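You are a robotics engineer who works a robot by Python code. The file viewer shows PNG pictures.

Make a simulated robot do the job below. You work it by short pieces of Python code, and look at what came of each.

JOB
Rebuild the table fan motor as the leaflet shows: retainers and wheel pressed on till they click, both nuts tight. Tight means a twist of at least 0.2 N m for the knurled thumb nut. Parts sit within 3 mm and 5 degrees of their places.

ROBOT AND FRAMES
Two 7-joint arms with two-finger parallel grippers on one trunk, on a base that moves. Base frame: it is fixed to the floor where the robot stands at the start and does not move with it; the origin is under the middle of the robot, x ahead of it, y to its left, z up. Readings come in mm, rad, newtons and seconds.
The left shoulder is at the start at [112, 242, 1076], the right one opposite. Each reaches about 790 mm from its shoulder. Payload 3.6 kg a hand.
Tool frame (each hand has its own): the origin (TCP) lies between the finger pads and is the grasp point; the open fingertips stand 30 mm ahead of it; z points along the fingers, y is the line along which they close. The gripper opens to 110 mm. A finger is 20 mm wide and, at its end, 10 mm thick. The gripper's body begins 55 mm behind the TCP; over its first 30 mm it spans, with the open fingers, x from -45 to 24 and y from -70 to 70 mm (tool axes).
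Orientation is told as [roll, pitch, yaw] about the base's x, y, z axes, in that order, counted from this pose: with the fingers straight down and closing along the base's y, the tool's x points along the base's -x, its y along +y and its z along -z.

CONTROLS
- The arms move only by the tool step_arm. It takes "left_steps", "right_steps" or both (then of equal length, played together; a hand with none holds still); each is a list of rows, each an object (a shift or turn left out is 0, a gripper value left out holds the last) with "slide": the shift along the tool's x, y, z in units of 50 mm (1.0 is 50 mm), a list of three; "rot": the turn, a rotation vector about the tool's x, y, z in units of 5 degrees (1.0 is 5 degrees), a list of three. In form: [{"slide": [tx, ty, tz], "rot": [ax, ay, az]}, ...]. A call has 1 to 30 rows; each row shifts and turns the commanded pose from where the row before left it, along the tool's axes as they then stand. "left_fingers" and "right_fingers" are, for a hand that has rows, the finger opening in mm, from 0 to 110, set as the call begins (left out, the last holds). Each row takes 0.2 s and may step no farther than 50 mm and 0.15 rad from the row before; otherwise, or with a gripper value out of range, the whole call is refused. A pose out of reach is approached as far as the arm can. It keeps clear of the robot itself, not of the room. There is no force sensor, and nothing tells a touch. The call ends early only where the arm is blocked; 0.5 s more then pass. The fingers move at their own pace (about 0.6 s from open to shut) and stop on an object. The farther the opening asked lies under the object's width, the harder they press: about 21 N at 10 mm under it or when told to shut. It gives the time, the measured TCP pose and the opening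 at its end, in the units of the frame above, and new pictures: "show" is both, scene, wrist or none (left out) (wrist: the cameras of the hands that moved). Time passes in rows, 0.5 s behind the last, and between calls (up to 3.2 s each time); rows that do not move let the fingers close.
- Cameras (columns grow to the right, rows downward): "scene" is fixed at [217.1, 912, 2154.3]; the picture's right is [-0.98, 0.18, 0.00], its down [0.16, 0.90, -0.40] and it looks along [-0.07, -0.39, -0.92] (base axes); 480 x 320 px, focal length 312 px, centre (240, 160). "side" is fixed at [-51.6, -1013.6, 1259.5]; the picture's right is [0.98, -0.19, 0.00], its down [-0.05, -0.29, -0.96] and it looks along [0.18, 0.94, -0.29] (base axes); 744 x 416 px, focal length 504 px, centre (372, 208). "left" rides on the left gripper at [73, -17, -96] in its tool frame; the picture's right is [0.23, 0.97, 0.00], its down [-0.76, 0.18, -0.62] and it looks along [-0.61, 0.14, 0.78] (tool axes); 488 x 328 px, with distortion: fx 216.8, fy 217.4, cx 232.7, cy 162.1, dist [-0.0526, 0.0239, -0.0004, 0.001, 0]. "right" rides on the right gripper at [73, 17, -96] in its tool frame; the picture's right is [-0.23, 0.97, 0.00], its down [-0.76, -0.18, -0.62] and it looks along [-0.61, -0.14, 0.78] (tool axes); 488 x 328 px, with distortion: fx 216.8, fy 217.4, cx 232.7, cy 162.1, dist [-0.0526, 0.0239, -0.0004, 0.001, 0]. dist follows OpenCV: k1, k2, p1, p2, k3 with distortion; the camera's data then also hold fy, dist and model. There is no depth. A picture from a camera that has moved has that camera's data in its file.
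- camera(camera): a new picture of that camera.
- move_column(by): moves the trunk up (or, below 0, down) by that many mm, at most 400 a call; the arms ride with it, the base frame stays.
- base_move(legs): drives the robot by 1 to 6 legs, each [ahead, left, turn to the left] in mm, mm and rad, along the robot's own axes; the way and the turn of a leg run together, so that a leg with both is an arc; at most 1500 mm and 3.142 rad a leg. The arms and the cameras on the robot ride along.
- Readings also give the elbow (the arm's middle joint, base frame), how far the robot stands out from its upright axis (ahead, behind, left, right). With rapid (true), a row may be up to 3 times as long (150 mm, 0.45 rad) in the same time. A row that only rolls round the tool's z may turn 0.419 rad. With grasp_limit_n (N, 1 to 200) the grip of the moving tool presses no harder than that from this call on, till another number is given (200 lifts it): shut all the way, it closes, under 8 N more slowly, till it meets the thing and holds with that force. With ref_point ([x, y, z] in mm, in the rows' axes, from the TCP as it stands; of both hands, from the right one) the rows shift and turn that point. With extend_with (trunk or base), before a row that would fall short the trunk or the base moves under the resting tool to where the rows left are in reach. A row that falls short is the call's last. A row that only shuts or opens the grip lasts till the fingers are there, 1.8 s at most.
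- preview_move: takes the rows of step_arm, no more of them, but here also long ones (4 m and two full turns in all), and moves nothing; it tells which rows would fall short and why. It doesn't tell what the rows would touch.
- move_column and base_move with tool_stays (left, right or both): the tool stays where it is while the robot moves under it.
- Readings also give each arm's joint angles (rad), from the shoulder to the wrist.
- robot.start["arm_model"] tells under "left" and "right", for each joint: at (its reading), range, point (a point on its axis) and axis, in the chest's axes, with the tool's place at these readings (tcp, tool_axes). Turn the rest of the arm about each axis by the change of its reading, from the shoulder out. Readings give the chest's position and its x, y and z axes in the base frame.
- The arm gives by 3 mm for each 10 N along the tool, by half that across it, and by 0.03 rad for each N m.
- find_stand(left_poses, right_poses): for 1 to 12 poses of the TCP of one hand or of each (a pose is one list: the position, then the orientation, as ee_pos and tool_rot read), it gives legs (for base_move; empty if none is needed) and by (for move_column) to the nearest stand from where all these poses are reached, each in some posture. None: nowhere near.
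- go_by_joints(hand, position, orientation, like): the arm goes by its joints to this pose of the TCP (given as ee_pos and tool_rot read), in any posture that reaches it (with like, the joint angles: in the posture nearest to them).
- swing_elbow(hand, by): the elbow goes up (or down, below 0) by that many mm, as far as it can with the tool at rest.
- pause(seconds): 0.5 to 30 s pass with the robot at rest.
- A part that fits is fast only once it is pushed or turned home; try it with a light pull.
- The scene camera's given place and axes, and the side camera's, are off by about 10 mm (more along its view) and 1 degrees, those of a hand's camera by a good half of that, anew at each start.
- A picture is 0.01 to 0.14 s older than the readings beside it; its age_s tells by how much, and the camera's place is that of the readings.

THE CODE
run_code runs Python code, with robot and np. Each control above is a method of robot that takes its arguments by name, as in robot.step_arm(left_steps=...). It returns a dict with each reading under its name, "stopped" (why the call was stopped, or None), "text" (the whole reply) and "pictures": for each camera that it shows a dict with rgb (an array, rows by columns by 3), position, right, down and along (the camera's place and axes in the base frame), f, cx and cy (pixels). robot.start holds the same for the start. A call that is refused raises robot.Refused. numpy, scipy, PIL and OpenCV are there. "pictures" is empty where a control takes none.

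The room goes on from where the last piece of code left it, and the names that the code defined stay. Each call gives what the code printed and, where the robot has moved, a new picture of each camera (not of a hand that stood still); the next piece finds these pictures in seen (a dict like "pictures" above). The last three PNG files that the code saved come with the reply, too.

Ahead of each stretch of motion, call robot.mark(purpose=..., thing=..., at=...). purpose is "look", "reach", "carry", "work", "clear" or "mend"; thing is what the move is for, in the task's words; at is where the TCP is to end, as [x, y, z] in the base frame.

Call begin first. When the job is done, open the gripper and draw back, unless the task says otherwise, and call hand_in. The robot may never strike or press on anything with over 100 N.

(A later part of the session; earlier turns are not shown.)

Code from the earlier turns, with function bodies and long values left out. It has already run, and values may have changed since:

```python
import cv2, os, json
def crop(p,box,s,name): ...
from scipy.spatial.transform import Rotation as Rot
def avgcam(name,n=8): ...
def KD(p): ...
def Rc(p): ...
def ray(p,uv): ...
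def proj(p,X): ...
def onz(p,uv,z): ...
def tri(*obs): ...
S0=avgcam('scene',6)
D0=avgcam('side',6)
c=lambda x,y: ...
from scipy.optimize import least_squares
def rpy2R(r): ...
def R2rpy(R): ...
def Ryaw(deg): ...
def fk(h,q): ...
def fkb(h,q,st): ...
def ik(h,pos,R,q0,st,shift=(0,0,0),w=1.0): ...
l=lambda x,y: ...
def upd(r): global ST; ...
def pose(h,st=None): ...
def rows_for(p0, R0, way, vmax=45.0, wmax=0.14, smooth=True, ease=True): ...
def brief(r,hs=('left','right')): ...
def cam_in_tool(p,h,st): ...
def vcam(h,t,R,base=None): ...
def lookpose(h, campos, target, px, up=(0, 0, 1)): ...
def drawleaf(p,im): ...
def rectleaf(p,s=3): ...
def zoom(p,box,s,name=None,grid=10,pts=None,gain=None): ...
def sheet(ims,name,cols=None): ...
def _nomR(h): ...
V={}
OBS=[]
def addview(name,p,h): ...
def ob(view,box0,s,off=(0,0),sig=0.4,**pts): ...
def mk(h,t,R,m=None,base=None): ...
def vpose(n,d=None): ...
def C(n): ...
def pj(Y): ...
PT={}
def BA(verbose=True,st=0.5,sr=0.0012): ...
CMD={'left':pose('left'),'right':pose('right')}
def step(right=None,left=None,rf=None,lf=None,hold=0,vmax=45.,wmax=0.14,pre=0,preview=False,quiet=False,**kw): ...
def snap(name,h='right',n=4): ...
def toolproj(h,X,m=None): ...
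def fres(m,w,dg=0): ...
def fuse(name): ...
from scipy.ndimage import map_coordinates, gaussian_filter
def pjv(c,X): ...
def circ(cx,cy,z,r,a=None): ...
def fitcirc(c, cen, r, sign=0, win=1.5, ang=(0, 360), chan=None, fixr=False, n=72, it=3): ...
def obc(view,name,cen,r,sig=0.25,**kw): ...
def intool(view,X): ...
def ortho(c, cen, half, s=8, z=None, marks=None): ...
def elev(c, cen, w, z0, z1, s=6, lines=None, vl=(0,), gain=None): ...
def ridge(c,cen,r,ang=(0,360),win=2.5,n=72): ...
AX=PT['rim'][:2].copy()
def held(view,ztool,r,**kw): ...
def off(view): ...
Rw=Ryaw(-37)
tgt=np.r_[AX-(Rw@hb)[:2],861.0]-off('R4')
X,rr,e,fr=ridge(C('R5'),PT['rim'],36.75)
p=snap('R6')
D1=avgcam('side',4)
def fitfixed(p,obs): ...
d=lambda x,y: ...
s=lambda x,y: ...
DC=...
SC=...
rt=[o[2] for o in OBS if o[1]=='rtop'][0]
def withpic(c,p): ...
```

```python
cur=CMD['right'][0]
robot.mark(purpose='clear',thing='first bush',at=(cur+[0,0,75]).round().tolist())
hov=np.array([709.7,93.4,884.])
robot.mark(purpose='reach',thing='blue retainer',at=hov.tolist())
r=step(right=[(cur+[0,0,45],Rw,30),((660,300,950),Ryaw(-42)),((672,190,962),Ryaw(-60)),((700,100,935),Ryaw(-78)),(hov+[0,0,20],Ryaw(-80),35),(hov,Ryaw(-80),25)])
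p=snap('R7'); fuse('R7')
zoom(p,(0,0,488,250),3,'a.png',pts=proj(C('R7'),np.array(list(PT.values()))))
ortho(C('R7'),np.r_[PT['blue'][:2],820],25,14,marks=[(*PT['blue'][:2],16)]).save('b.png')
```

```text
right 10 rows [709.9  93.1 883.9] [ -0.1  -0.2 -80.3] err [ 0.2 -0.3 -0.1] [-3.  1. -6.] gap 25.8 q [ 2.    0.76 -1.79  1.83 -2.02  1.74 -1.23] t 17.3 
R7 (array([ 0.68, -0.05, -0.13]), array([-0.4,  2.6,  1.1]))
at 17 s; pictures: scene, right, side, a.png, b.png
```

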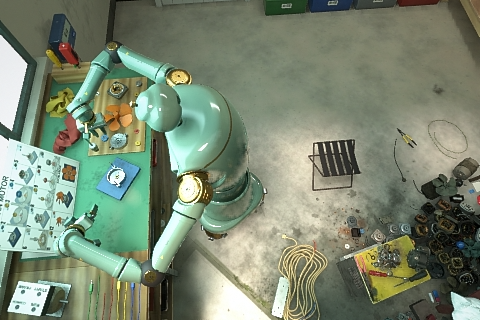

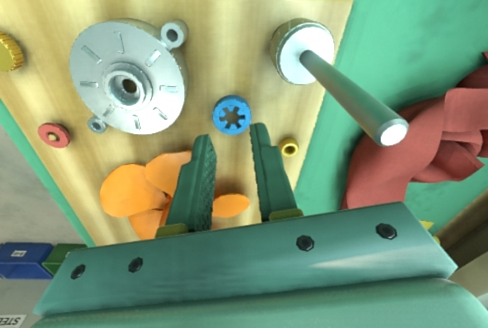

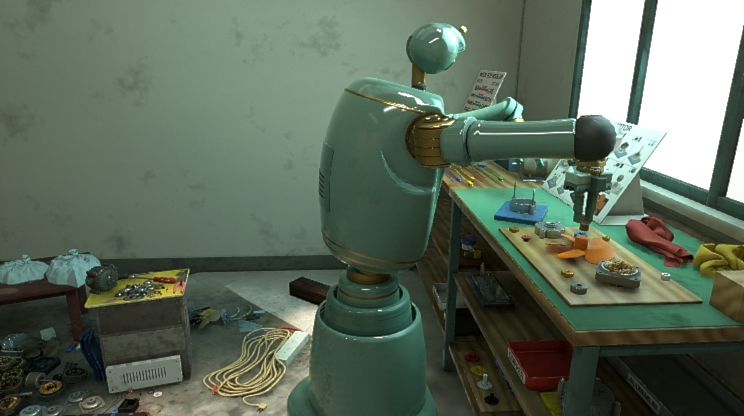

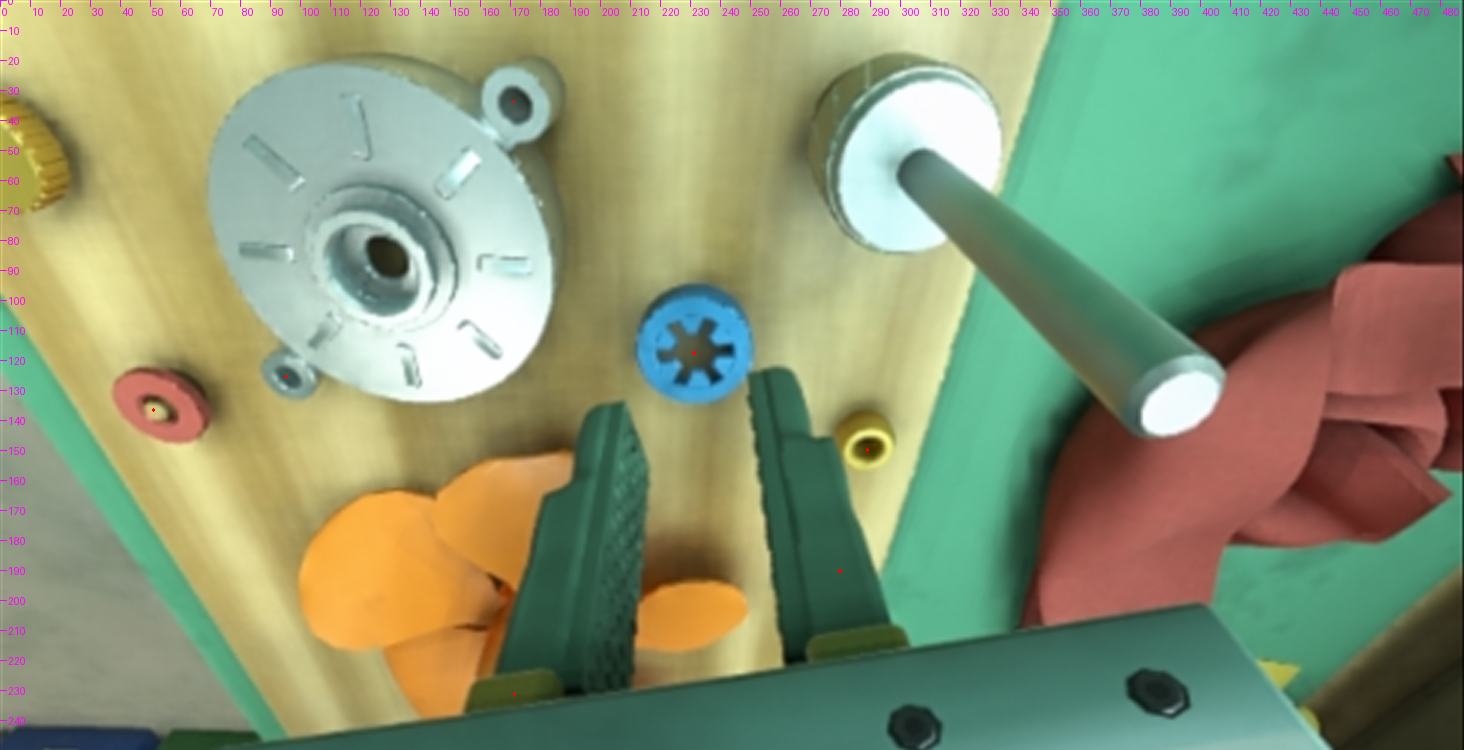

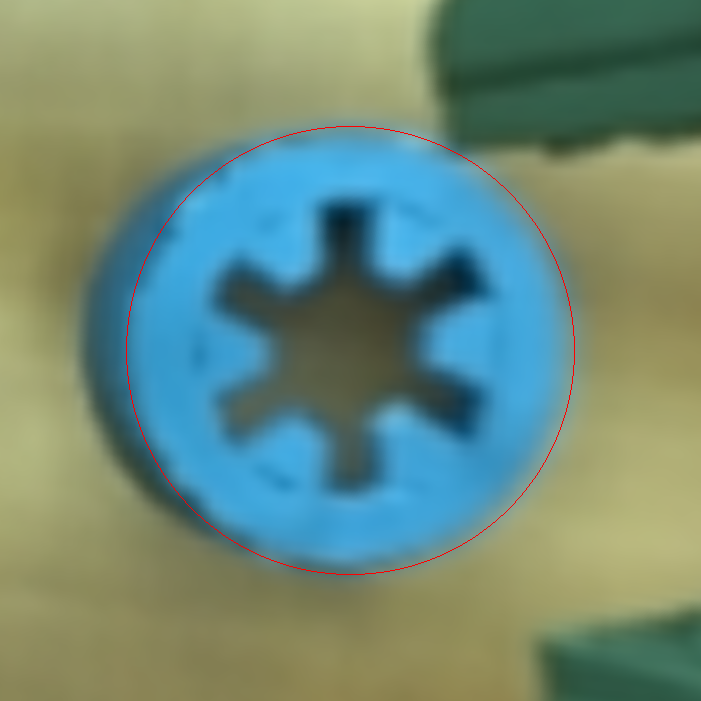

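```python
ob('R7',(0,0),3,sig=0.5,ear1=(287,377),redpeg=(155,409),rtop=(1181,401))
obc('R7','ear2',PT['ear2'],3.2,sign=1); obc('R7','bushA',PT['bushA'],5,sign=1)
obc('R7','blue',PT['blue'],16,chan=(1,0,-1),sign=1,ang=(-170,20),sig=0.4)
obc('R1','blue',PT['blue'],16,chan=(1,0,-1),sign=1,ang=(-100,70),sig=0.4,fixr=True)
BA(['blue','rtop','ear1','ear2','bushA','rim','redpeg','nut2'],st=0.6)
def edgeline(c,A,B,z,chan=(1,-1,0),win=6,n=30):
    g=c['rgb'].astype(float)@np.array(chan,float); A=np.array(A,float);B=np.array(B,float)
    u=(B-A)/np.linalg.norm(B-A); nn=np.array([u[1],-u[0]]); o=np.linspace(-win,win,81)
    P=np.linspace(A,B,n)[:,None]+o[None,:,None]*nn
    uv=pjv(c,np.concatenate([P,np.full((n,81,1),z)],-1)); I=map_coordinates(g,[uv[...,1],uv[...,0]],order=3,mode='nearest')
    G=np.abs(np.gradient(gaussian_filter(I,(0,2)),axis=1)); return np.median(o[G.argmax(1)])
A=PT['tfr'][:2];B=PT['tfl'][:2]
for z in(806,809,812):
    print(z,[(v,round(edgeline(C(v),A+(B-A)*a,A+(B-A)*b,z),2)) for v,a,b in[('R0',.1,.7),('R1',.1,.5),('R2',.7,.9),('R3',.75,.9),('R7',.72,.8)]])
print(off('R7'))
```

```text
R7 ear2 [678.51 156.36 832.69] r 3.31 e 0.09 1.0
R7 bushA [759.27  59.43 821.39] r 4.67 e 0.25 1.0
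R7 blue [709.84  93.53 820.17] r 15.51 e 0.07 1.0
R1 blue [709.63  93.17 820.17] r 16.0 e 0.18 1.0
rms px 0.22 big []
mount R [ 5.8  1.7  1.3 -0.5 -0.6 -9.1] [0.3 0.2 0.3 2.  1.4 1.3]  L [ 5.  -3.9 -3.   0.8 -4.9  1.8] [1.2 1.3 1.6 3.3 3.  3. ]
nut2 [554.4 155.5 823.6] [0.4 0.5 0.6] 5
redpeg [555.2  89.  823.4] [0.4 0.5 0.6] 6
ear1 [605.3 100.9 832.6] [0.4 0.5 0.6] 5
ear2 [678.4 156.5 832.6] [0.4 0.4 0.6] 5
bushA [759.4  59.  820.8] [0.4 0.4 0.7] 4
rtop [753.6 144.3 933.2] [1.4 1.  1.6] 2
blue [709.8  93.3 819.7] [0.4 0.7 1.3] 3
rim [655.8 313.1 847.4] [0.4 0.4 0.6] 5
806 [('R0', np.float64(5.1)), ('R1', np.float64(2.77)), ('R2', np.float64(2.4)), ('R3', np.float64(2.7)), ('R7', np.float64(1.95))]
809 [('R0', np.float64(2.1)), ('R1', np.float64(0.52)), ('R2', np.float64(0.9)), ('R3', np.float64(0.6)), ('R7', np.float64(0.6))]
812 [('R0', np.float64(-1.2)), ('R1', np.float64(-1.43)), ('R2', np.float64(-0.75)), ('R3', np.float64(-1.5)), ('R7', np.float64(-0.75))]
[ 0.32842381 -0.06564774  0.07768474]
at 17 s; pictures: none, as the robot has not moved
```

```python
g=np.array([709.6,93.4,842.4])
robot.mark(purpose='reach',thing='blue retainer',at=g.tolist())
r=step(right=[(g+[0,0,14],Ryaw(-80),14),(g,Ryaw(-80),14)],rf=40)
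p=snap('R8'); fuse('R8')
X=obc('R8','blue',PT['blue'],15.6,chan=(1,0,-1),sign=1,ang=(-150,-10),sig=0.4,fixr=True); print(intool('R8',X))
zoom(p,(140,60,340,200),7,'a.png',pts=proj(C('R8'),np.array([PT['blue'],PT['bushA']])))
```

```text
right 3 rows [709.4  94.5 842.3] [ -0.2  -0.2 -79.8] err [-0.2  1.1 -0.1] [-4.  2.  3.] gap 39.9 q [ 1.91  0.76 -1.81  1.82 -2.06  1.66 -1.19] t 18.3 
R8 (array([-0.08, -2.01, -0.23]), array([-0.6,  1. ,  0.1]))
R8 blue [708.9   93.08 819.67] r 15.6 e 0.08 1.0
[-0.21990126 -0.54733513 22.59110082]
at 18 s; pictures: scene, right, side, a.png
```

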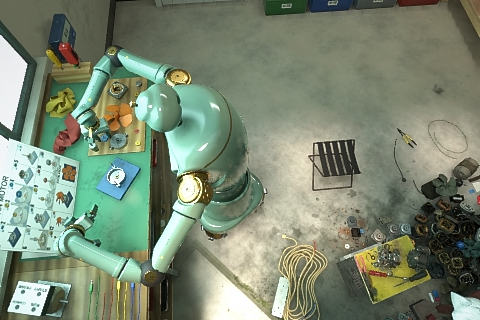

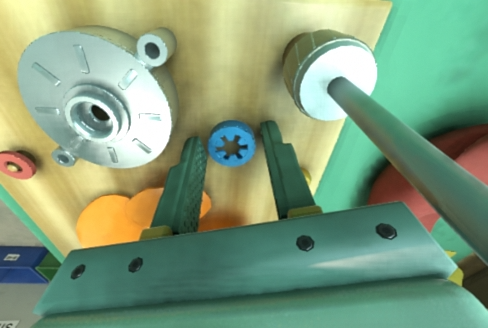

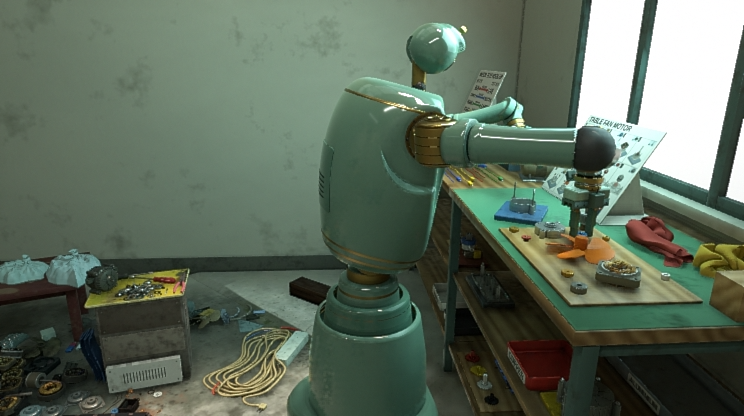

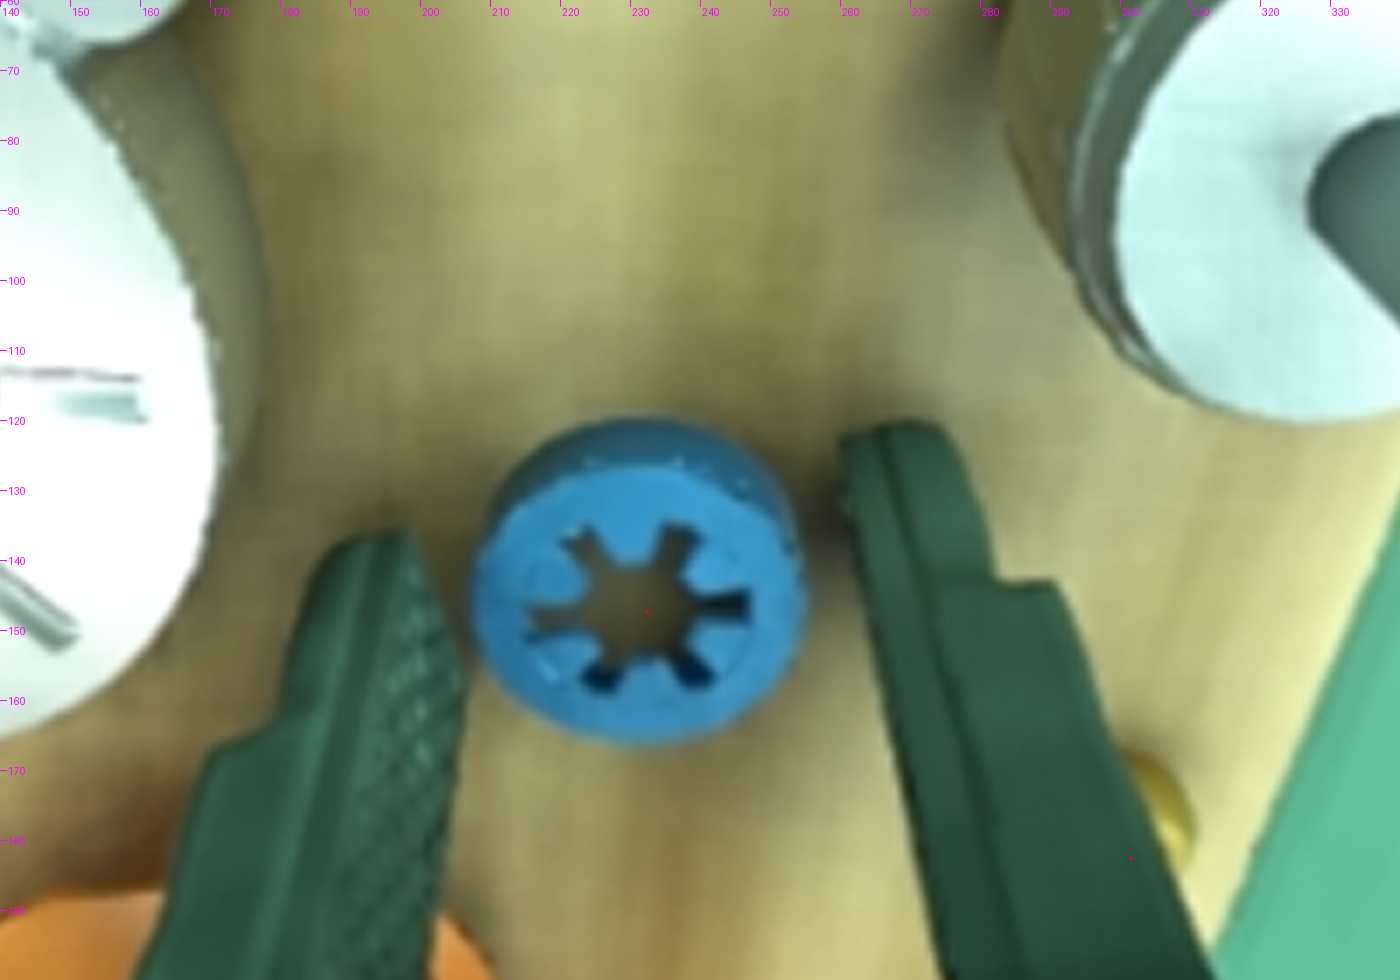

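```python
r=step(right=[],rf=0,hold=1)
assert 27<r['right_finger_gap']<34
hov=np.r_[AX+[0.4,-0.7],892.]
robot.mark(purpose='carry',thing='blue retainer',at=hov.round(1).tolist())
r=step(right=[(g+[0,0,55],Ryaw(-80),28),((695,110,940),Ryaw(-76)),((672,190,960),Ryaw(-58)),((658,295,952),Ryaw(-40)),(hov+[0,0,30],Rw,35),(hov,Rw,25)])
p=snap('R9'); fuse('R9'); snap('L9','left')
X,rr,e,fr=ridge(C('R9'),PT['rim'],36.75); print(X,rr,e,fr,vpose('R9')[0], intool('R9',X))
hb=held('R9',22.6,15.6,chan=(1,0,-1),sign=1,ang=(-100,20),fixr=True)
print(fitcirc(C('R9'),np.r_[AX,834],5,sign=1))
sheet([zoom(p,(160,60,300,190),7),elev(C('L9'),AX,50,810,910,8)],'a.png')
```

```text
right 1 rows [708.9  94.8 842.7] [ -0.2  -0.2 -79.8] err [-0.7  1.4  0.3] [-4.  2.  3.] gap 30.7 q [ 1.91  0.76 -1.81  1.82 -2.06  1.66 -1.19] t 18.9 
right 10 rows [656.5 314.2 890.9] [ -0.3   0.  -37.1] err [ 0.3  1.8 -1.1] [-4.  3. -1.] gap 30.7 q [ 1.99  0.18 -1.72  1.7  -1.95  1.72 -1.52] t 22.0 
R9 (array([ 0.64, -2.01,  0.87]), array([1.7, 2.9, 2.4]))
L9 (array([ 0.75,  1.62, -0.42]), array([-3.7, -0.1, -1. ]))
[655.68141289 312.28984125 847.40335533] 36.74996190274942 0.21269094612366435 0.5277777777777778 [656.60466739 312.92930652 891.55583064] [ 0.30341955 -0.91438119 44.15624796]
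held [-0.92 -0.23 22.6 ] r 15.6 e 0.23 1.0
(array([656.23659424, 312.44116832, 834.        ]), np.float64(5.510271891620117), np.float64(0.35279848233550376), np.float64(0.7777777777777778))
at 22 s; pictures: scene, right, side, a.png
```

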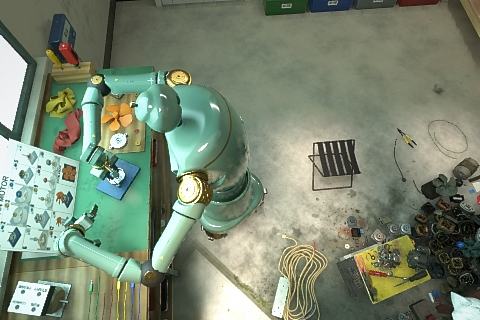

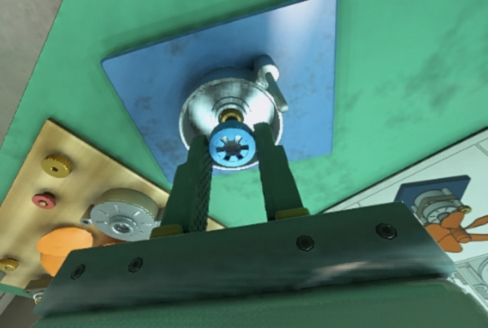

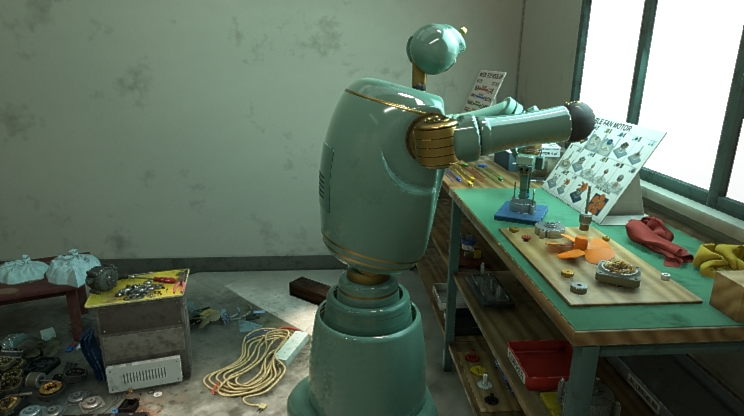

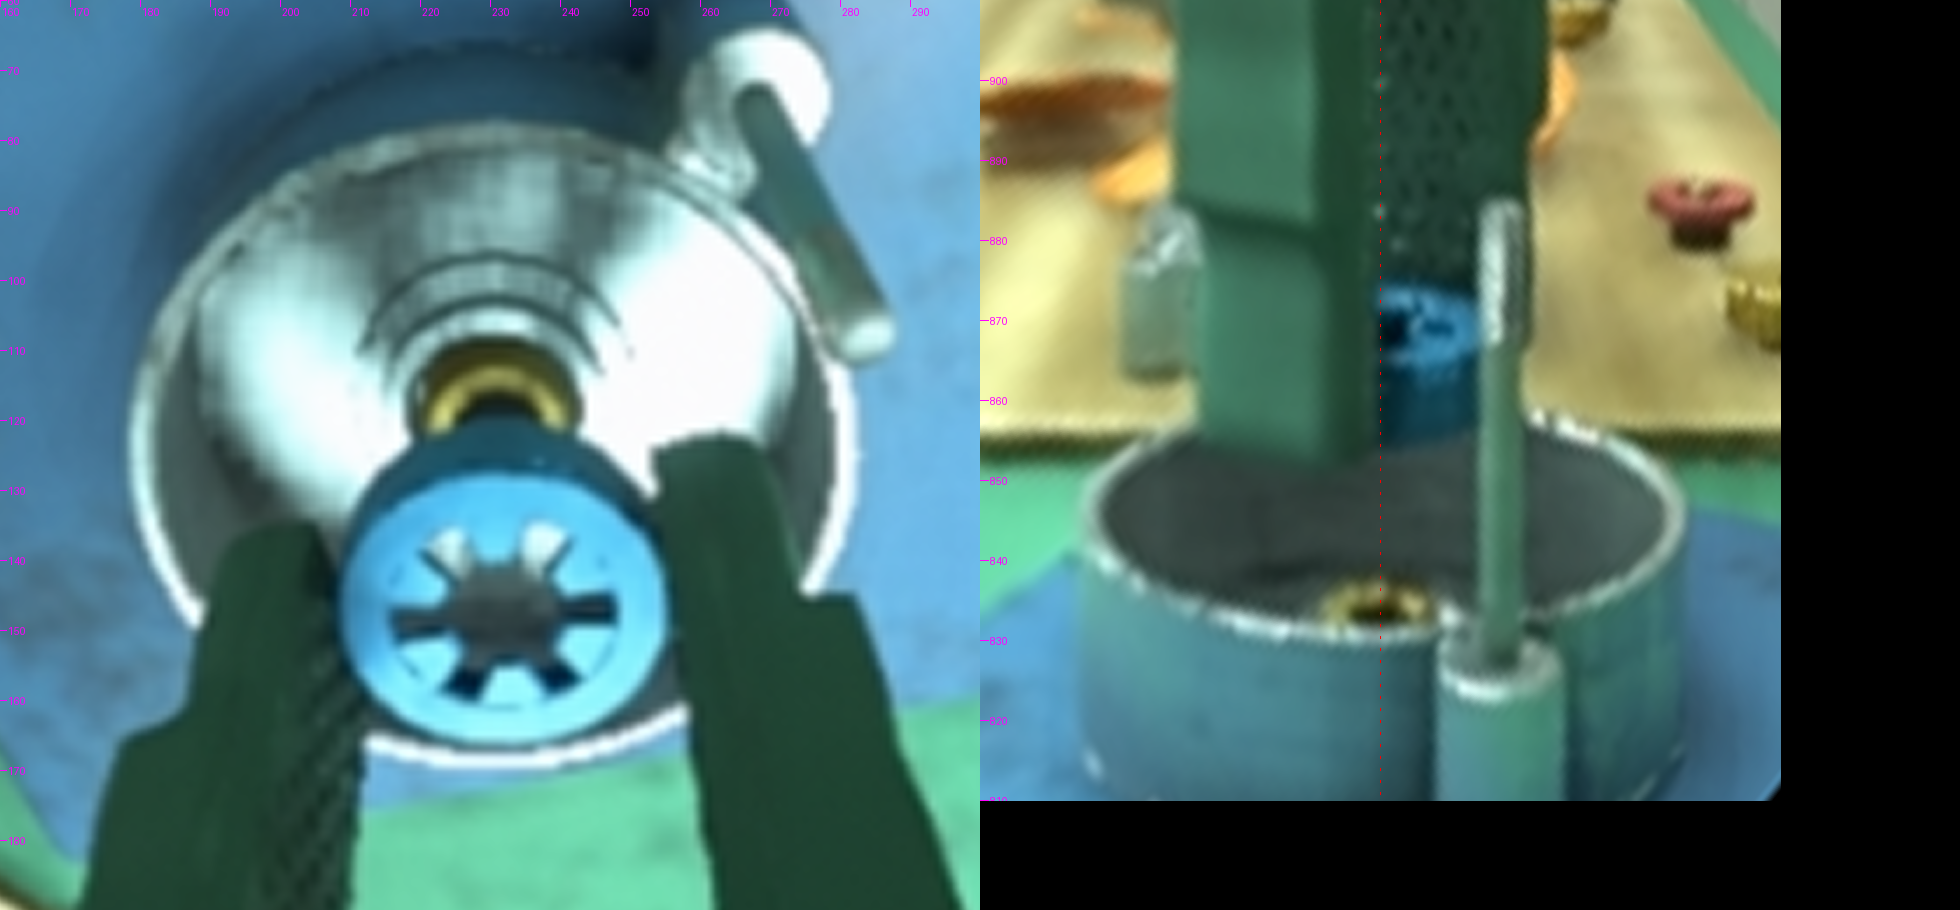

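```python
def loc(view,verbose=True):
    # TCP position from the rim circle (centre and size)
    c=C(view); X,rr,e,fr=ridge(c,PT['rim'],36.75)
    cam=c['position']; k=36.75/rr; newcam=PT['rim']-(X-cam)*k
    t=vpose(view)[0]+newcam-cam
    if verbose: print('tcp by rim',t.round(2),'cmd',V[view]['cmd'][0].round(2),'fused',vpose(view)[0].round(2),'e',round(e,2))
    return t
for v in('R4','R5','R6','R9'): loc(v)
tgt=np.r_[hov[:2]+[-1.1,-0.3],861.5]
robot.mark(purpose='carry',thing='blue retainer',at=tgt.round(1).tolist())
r=step(right=[(tgt+[0,0,9],Rw,22),(tgt,Rw,5)])
p=snap('R10'); fuse('R10'); snap('L10','left'); loc('R10')
sheet([zoom(p,(160,70,300,200),7),elev(C('L10'),AX,50,810,910,8)],'a.png')
```

```text
tcp by rim [654.93 314.79 896.66] cmd [655.3 314.  897. ] fused [654.82 314.68 896.68] e 0.15
tcp by rim [656.31 313.49 861.79] cmd [656.29 312.65 861.3 ] fused [656.21 313.67 862.05] e 0.16
tcp by rim [656.55 313.16 860.04] cmd [656.29 312.35 860.1 ] fused [656.15 313.03 860.36] e 0.22
tcp by rim [656.77 313.76 891.56] cmd [656.17 312.4  892.  ] fused [656.6  312.93 891.56] e 0.21
right 3 rows [655.8 313.3 861.2] [ -0.3   0.1 -37.1] err [ 0.7  1.2 -0.3] [-3.  5. -1.] gap 30.7 q [ 1.94  0.17 -1.76  1.7  -1.99  1.67 -1.49] t 23.0 
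R10 (array([-1.05,  0.3 ,  0.42]), array([-0. ,  1.1,  1.7]))
L10 (array([ 0.76,  1.62, -0.4 ]), array([-3.8, -0.5, -0.9]))
tcp by rim [656.07 312.86 861.43] cmd [655.07 312.1  861.5 ] fused [655.21 313.   861.44] e 0.25
at 23 s; pictures: scene, right, side, a.png
```

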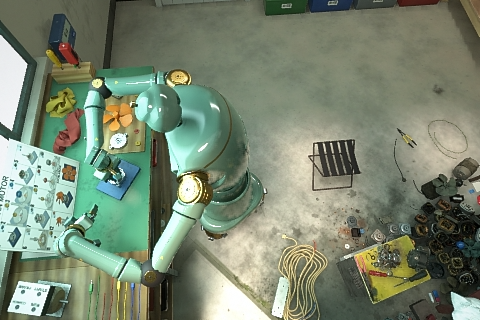

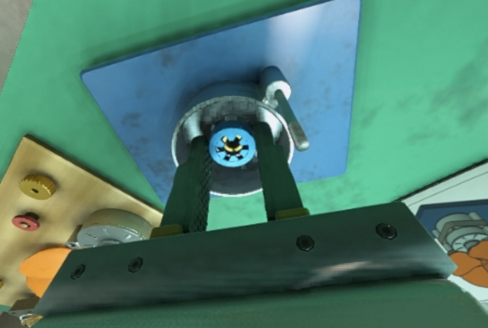

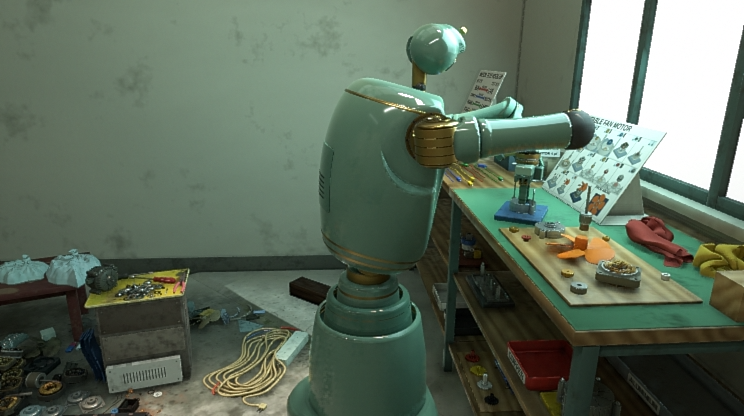

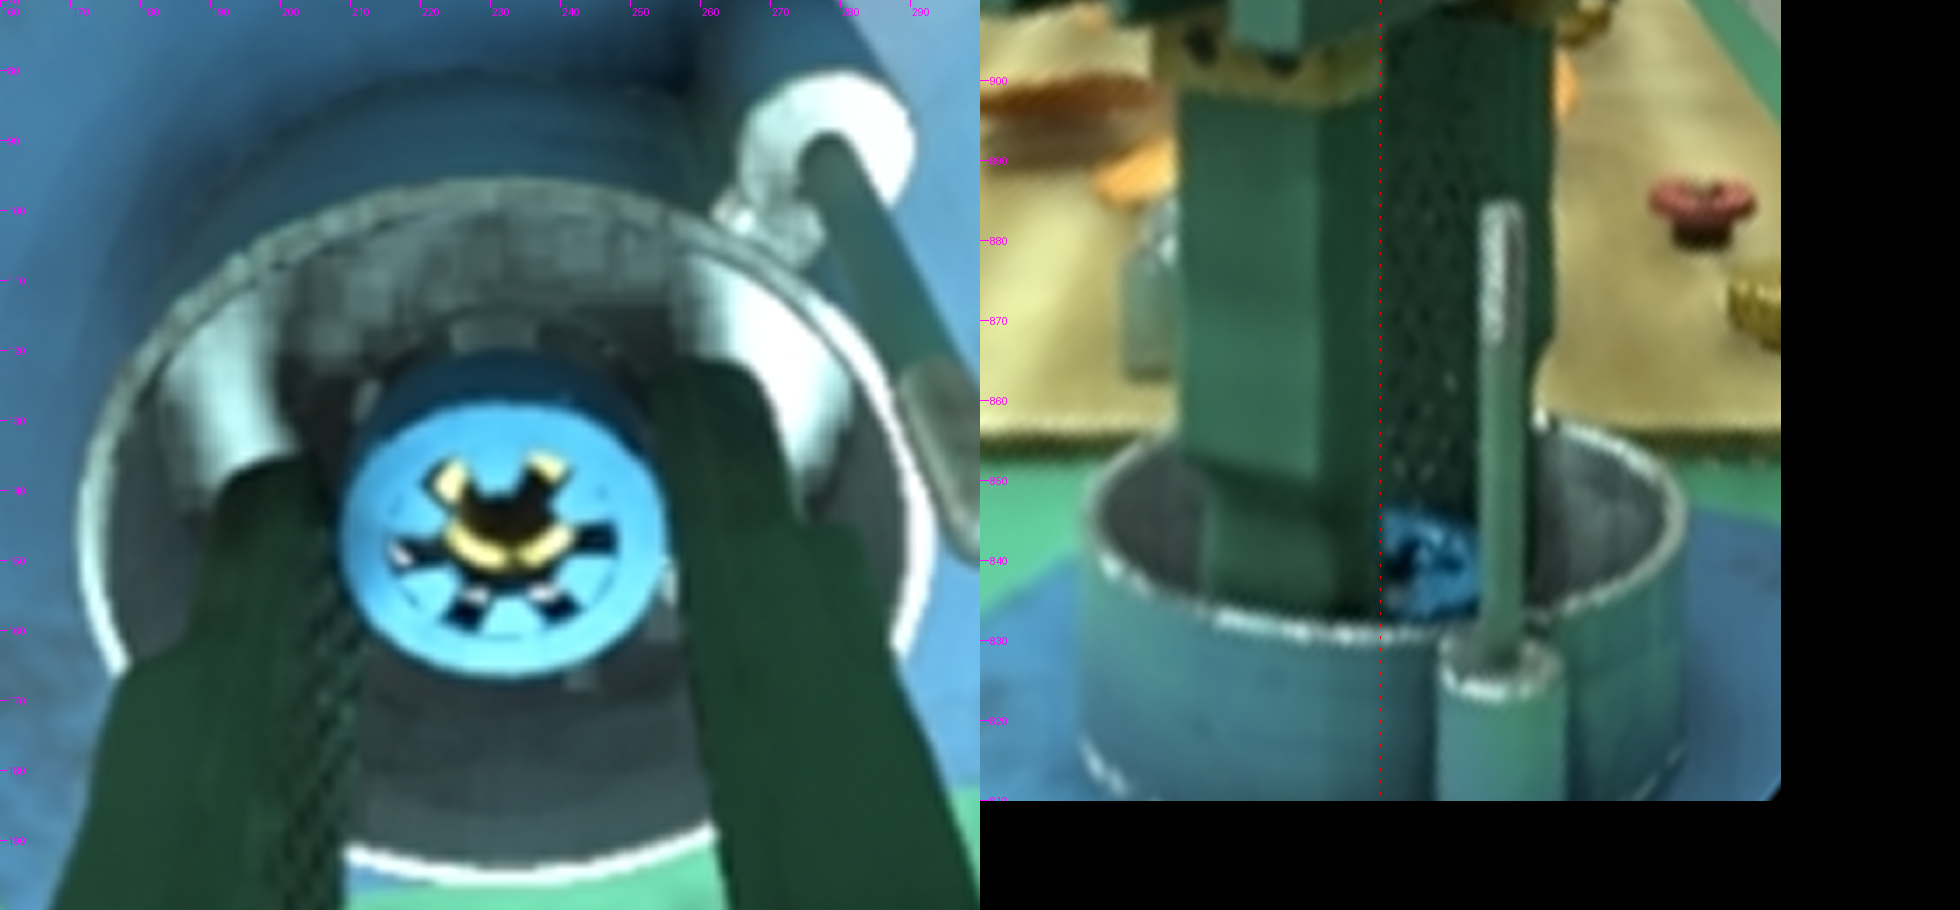

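```python
def tsh(a,b,box):
    # sub-pixel shift of a patch between two pictures
    x0,y0,x1,y1=box; A=a['rgb'][y0:y1,x0:x1].astype(np.float32).mean(2); B=b['rgb'].astype(np.float32).mean(2)
    M=np.array([[1,0,x0],[0,1,y0]],np.float32)
    try:
        cc,M=cv2.findTransformECC(A,B,M,cv2.MOTION_TRANSLATION,(3,100,1e-5),None,1); return (M[:,2]-[x0,y0]).round(2),round(cc,3)
    except Exception as e: return None
xy=tgt[:2]+[-0.4,0.4]
robot.mark(purpose='work',thing='blue retainer',at=[*xy.round(1),858])
ims=[]
for k,z in enumerate((857,853)):
    r=step(right=[(np.r_[xy,z],Rw,2.5)])
    n='R11_%d'%k; p=snap(n); loc(n); print('in hand',tsh(V['R10']['p'],p,(212,126,252,134)))
    ims.append(zoom(p,(190,100,280,190),8))
sheet(ims,'a.png')
```

```text
right 2 rows [655.  314.6 858.6] [ -0.1   0.1 -37. ] err [0.3 2.1 1.6] [0. 2. 1.] gap 30.7 q [ 1.93  0.17 -1.76  1.7  -2.    1.66 -1.48] t 23.9 
R11_0 (array([ 0.63, -2.6 ,  0.07]), array([-1.7,  1.9,  0.7]))
tcp by rim [655.62 313.52 857.97] cmd [654.67 312.5  857.  ] fused [655.32 313.3  858.64] e 0.18
in hand (array([ 0.08, -0.05]), 0.993)
right 2 rows [654.9 314.6 858.5] [  0.1  -0.1 -37. ] err [0.2 2.1 5.5] [ 1. -2.  1.] gap 30.7 q [ 1.93  0.17 -1.76  1.71 -2.    1.66 -1.48] t 24.4 
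R11_1 (array([ 1.17, -1.2 , -1.02]), array([-0.3,  2.7, -0.3]))
tcp by rim [655.53 313.48 857.9 ] cmd [654.67 312.5  853.  ] fused [655.48 314.   857.99] e 0.21
in hand (array([ 0.06, -0.11]), 0.993)
at 24 s; pictures: scene, right, side, a.png
```

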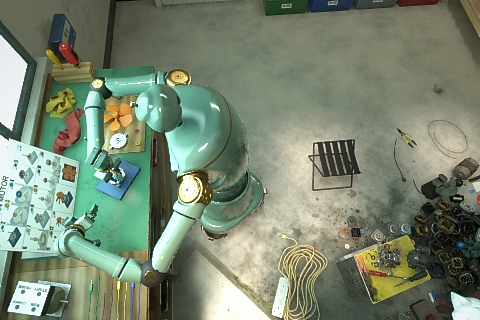

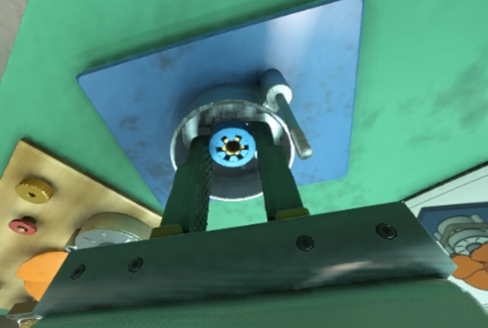

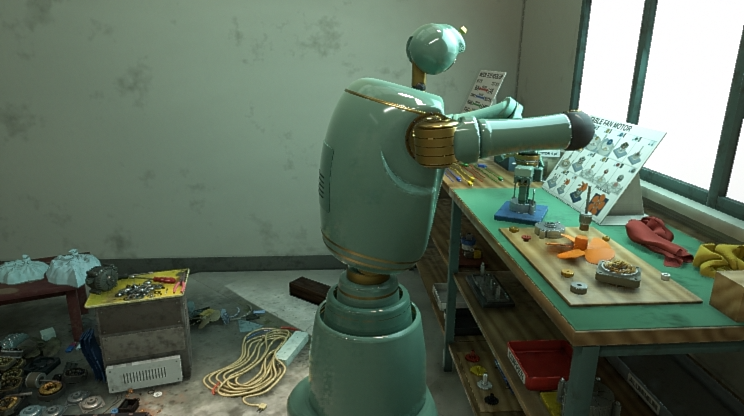

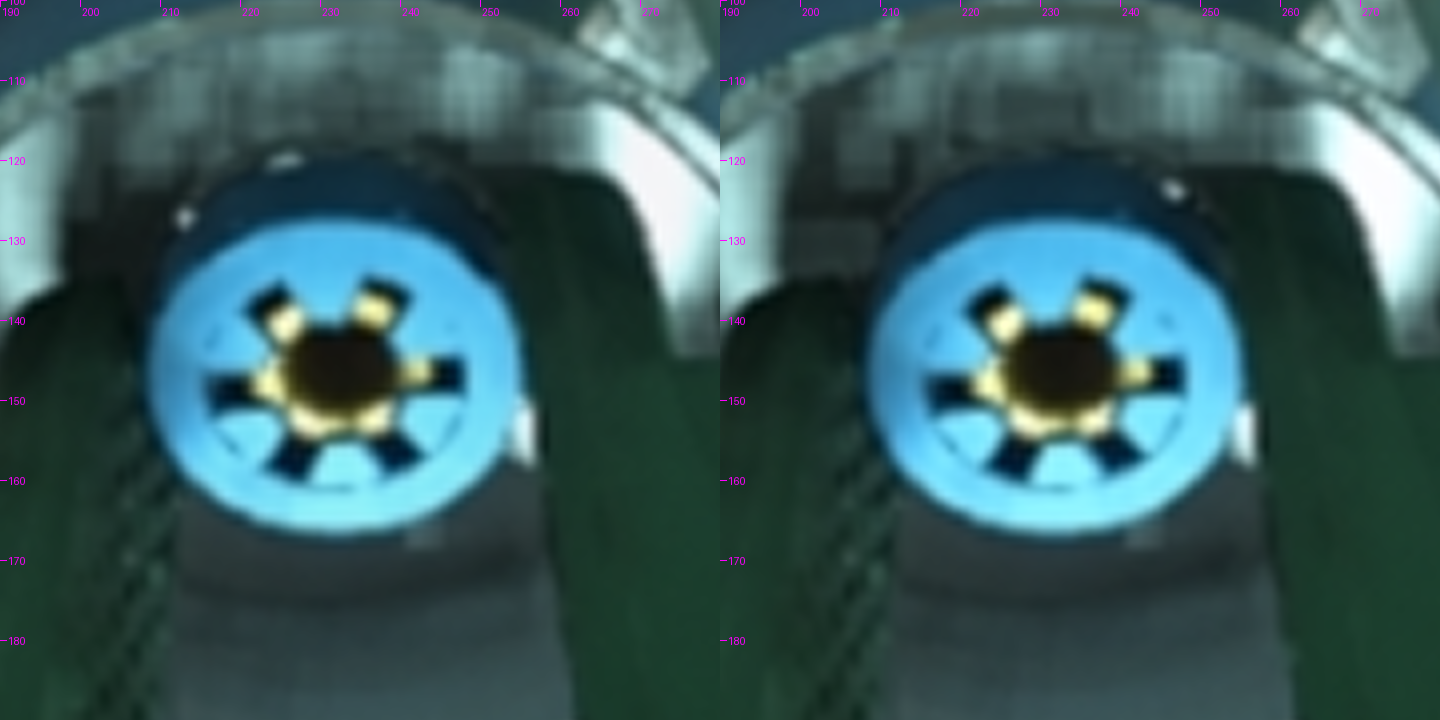

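```python
r=step(right=[(np.r_[xy,849.5],Rw,2.5)])
p=snap('R12'); loc('R12'); print('in hand',tsh(V['R10']['p'],p,(212,126,252,134)))
r=step(right=[(np.r_[xy+[0.2,0.3],859.8],Rw,4)])
p2=snap('R13'); loc('R13'); print('in hand',tsh(V['R10']['p'],p2,(212,126,252,134)))
sheet([zoom(q,(190,100,280,190),8) for q in(p,p2)],'a.png')
```

```text
right 2 rows [654.6 313.6 857.5] [  0.1  -0.1 -37. ] err [-0.1  1.1  8. ] [ 1. -2.  1.] gap 30.9 q [ 1.93  0.17 -1.76  1.7  -2.    1.66 -1.48] t 25.1 
R12 (array([-0.93, -0.25,  0.56]), array([-0.9,  0.2, -1.1]))
tcp by rim [655.57 313.44 856.98] cmd [654.67 312.5  849.5 ] fused [654.13 313.48 857.78] e 0.21
in hand (array([-0.02,  0.5 ]), 0.99)
right 3 rows [654.7 313.6 857.5] [  0.1   0.  -37. ] err [-0.2  0.8 -2.3] [ 1. -1.  1.] gap 30.7 q [ 1.93  0.17 -1.76  1.71 -2.    1.66 -1.48] t 25.9 
R13 (array([-0.99, -0.34,  0.58]), array([-0.9,  1.1, -0.2]))
tcp by rim [655.69 313.35 856.91] cmd [654.87 312.8  859.8 ] fused [654.21 313.43 857.79] e 0.19
in hand (array([-0.07,  0.5 ]), 0.99)
at 26 s; pictures: scene, side, a.png
```

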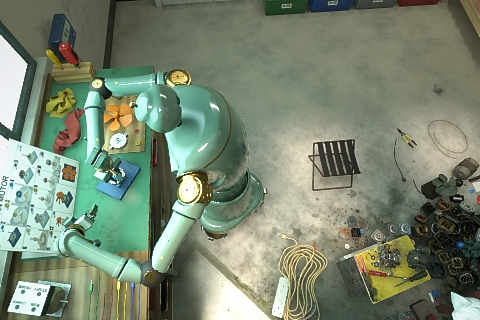

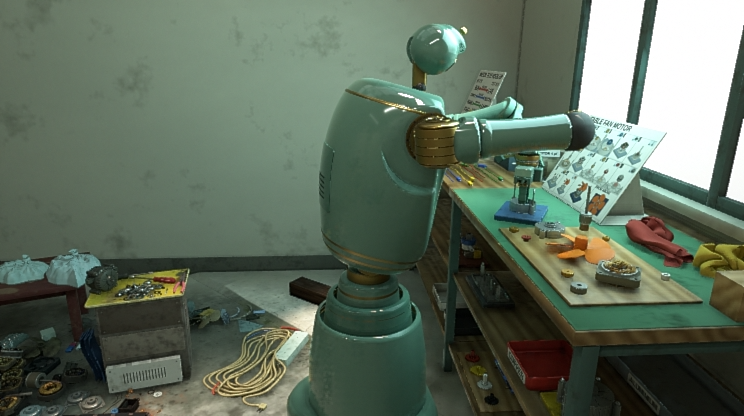

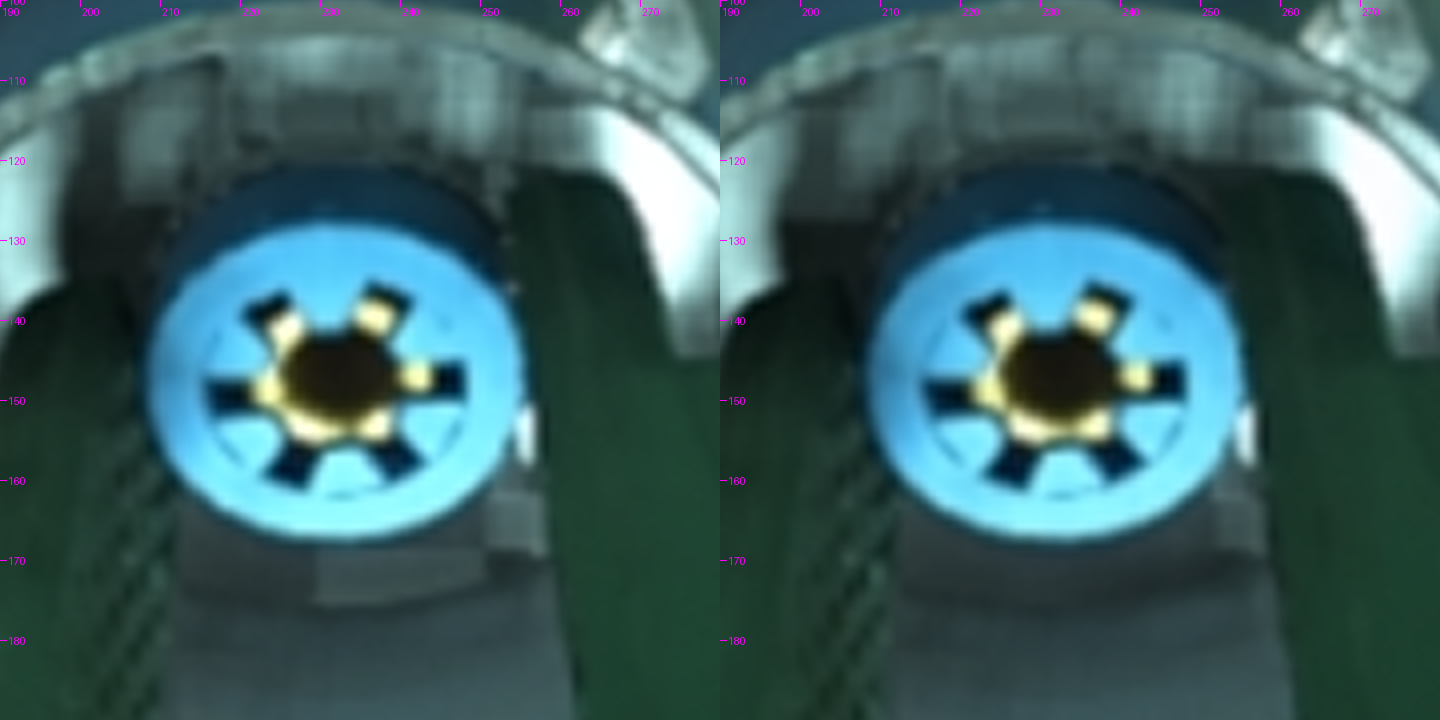

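```python
robot.mark(purpose='clear',thing='blue retainer',at=[*AX.round(),935])
r=step(right=[(np.r_[xy+[0.5,0.2],858],Rw,1),(np.r_[xy+[0.5,0.2],880],Rw,22),(np.r_[xy+[0.5,0],935],Rw,40)],rf=36)
p=snap('R14'); fuse('R14'); snap('L14','left')
stc=np.mean([PT[k] for k in('stA','stB','stC','stD')],0); print(stc)
hov=np.r_[stc[:2],898.]; Rs=Ryaw(-39.2)
robot.mark(purpose='reach',thing='stator',at=hov.round(1).tolist())
r=step(right=[((650,270,950),Rw),((636,-90,940),Rs),(hov+[0,8,20],Rs,35),(hov,Rs,25)],rf=94)
p2=snap('R15'); fuse('R15')
sheet([zoom(p,(180,60,290,150),7),elev(C('L14'),AX,50,810,890,8)],'a.png')
zoom(p2,(60,0,420,230),4,'b.png',pts=proj(C('R15'),np.array(list(PT.values()))))
ortho(C('R15'),stc,60,8).save('c.png')
```

```text
right 5 rows [655.2 312.7 935.1] [  0.1   0.  -37. ] err [0.  0.2 0.1] [ 1. -1.  1.] gap 35.4 q [ 2.08  0.18 -1.69  1.7  -1.88  1.78 -1.56] t 27.8 
R14 (array([ 0.15, -1.78,  1.42]), array([-1.4,  4.2, -0.7]))
L14 (array([ 0.21,  1.39, -0.31]), array([-2.8, -1.1, -0.8]))
[ 631.54057854 -165.05668485  836.90478026]
right 12 rows [ 631.6 -165.1  900.1] [  0.1   0.1 -39. ] err [ 0.1 -0.   2.1] [1. 0. 3.] gap 93.5 q [ 2.23  1.47 -1.97  1.88 -2.14  1.9  -2.67] t 30.7 
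R15 (array([-0.32, -1.72, -2.23]), array([-2.8,  0.9, -2.5]))
at 31 s; pictures: scene, right, side, a.png, b.png, c.png
```

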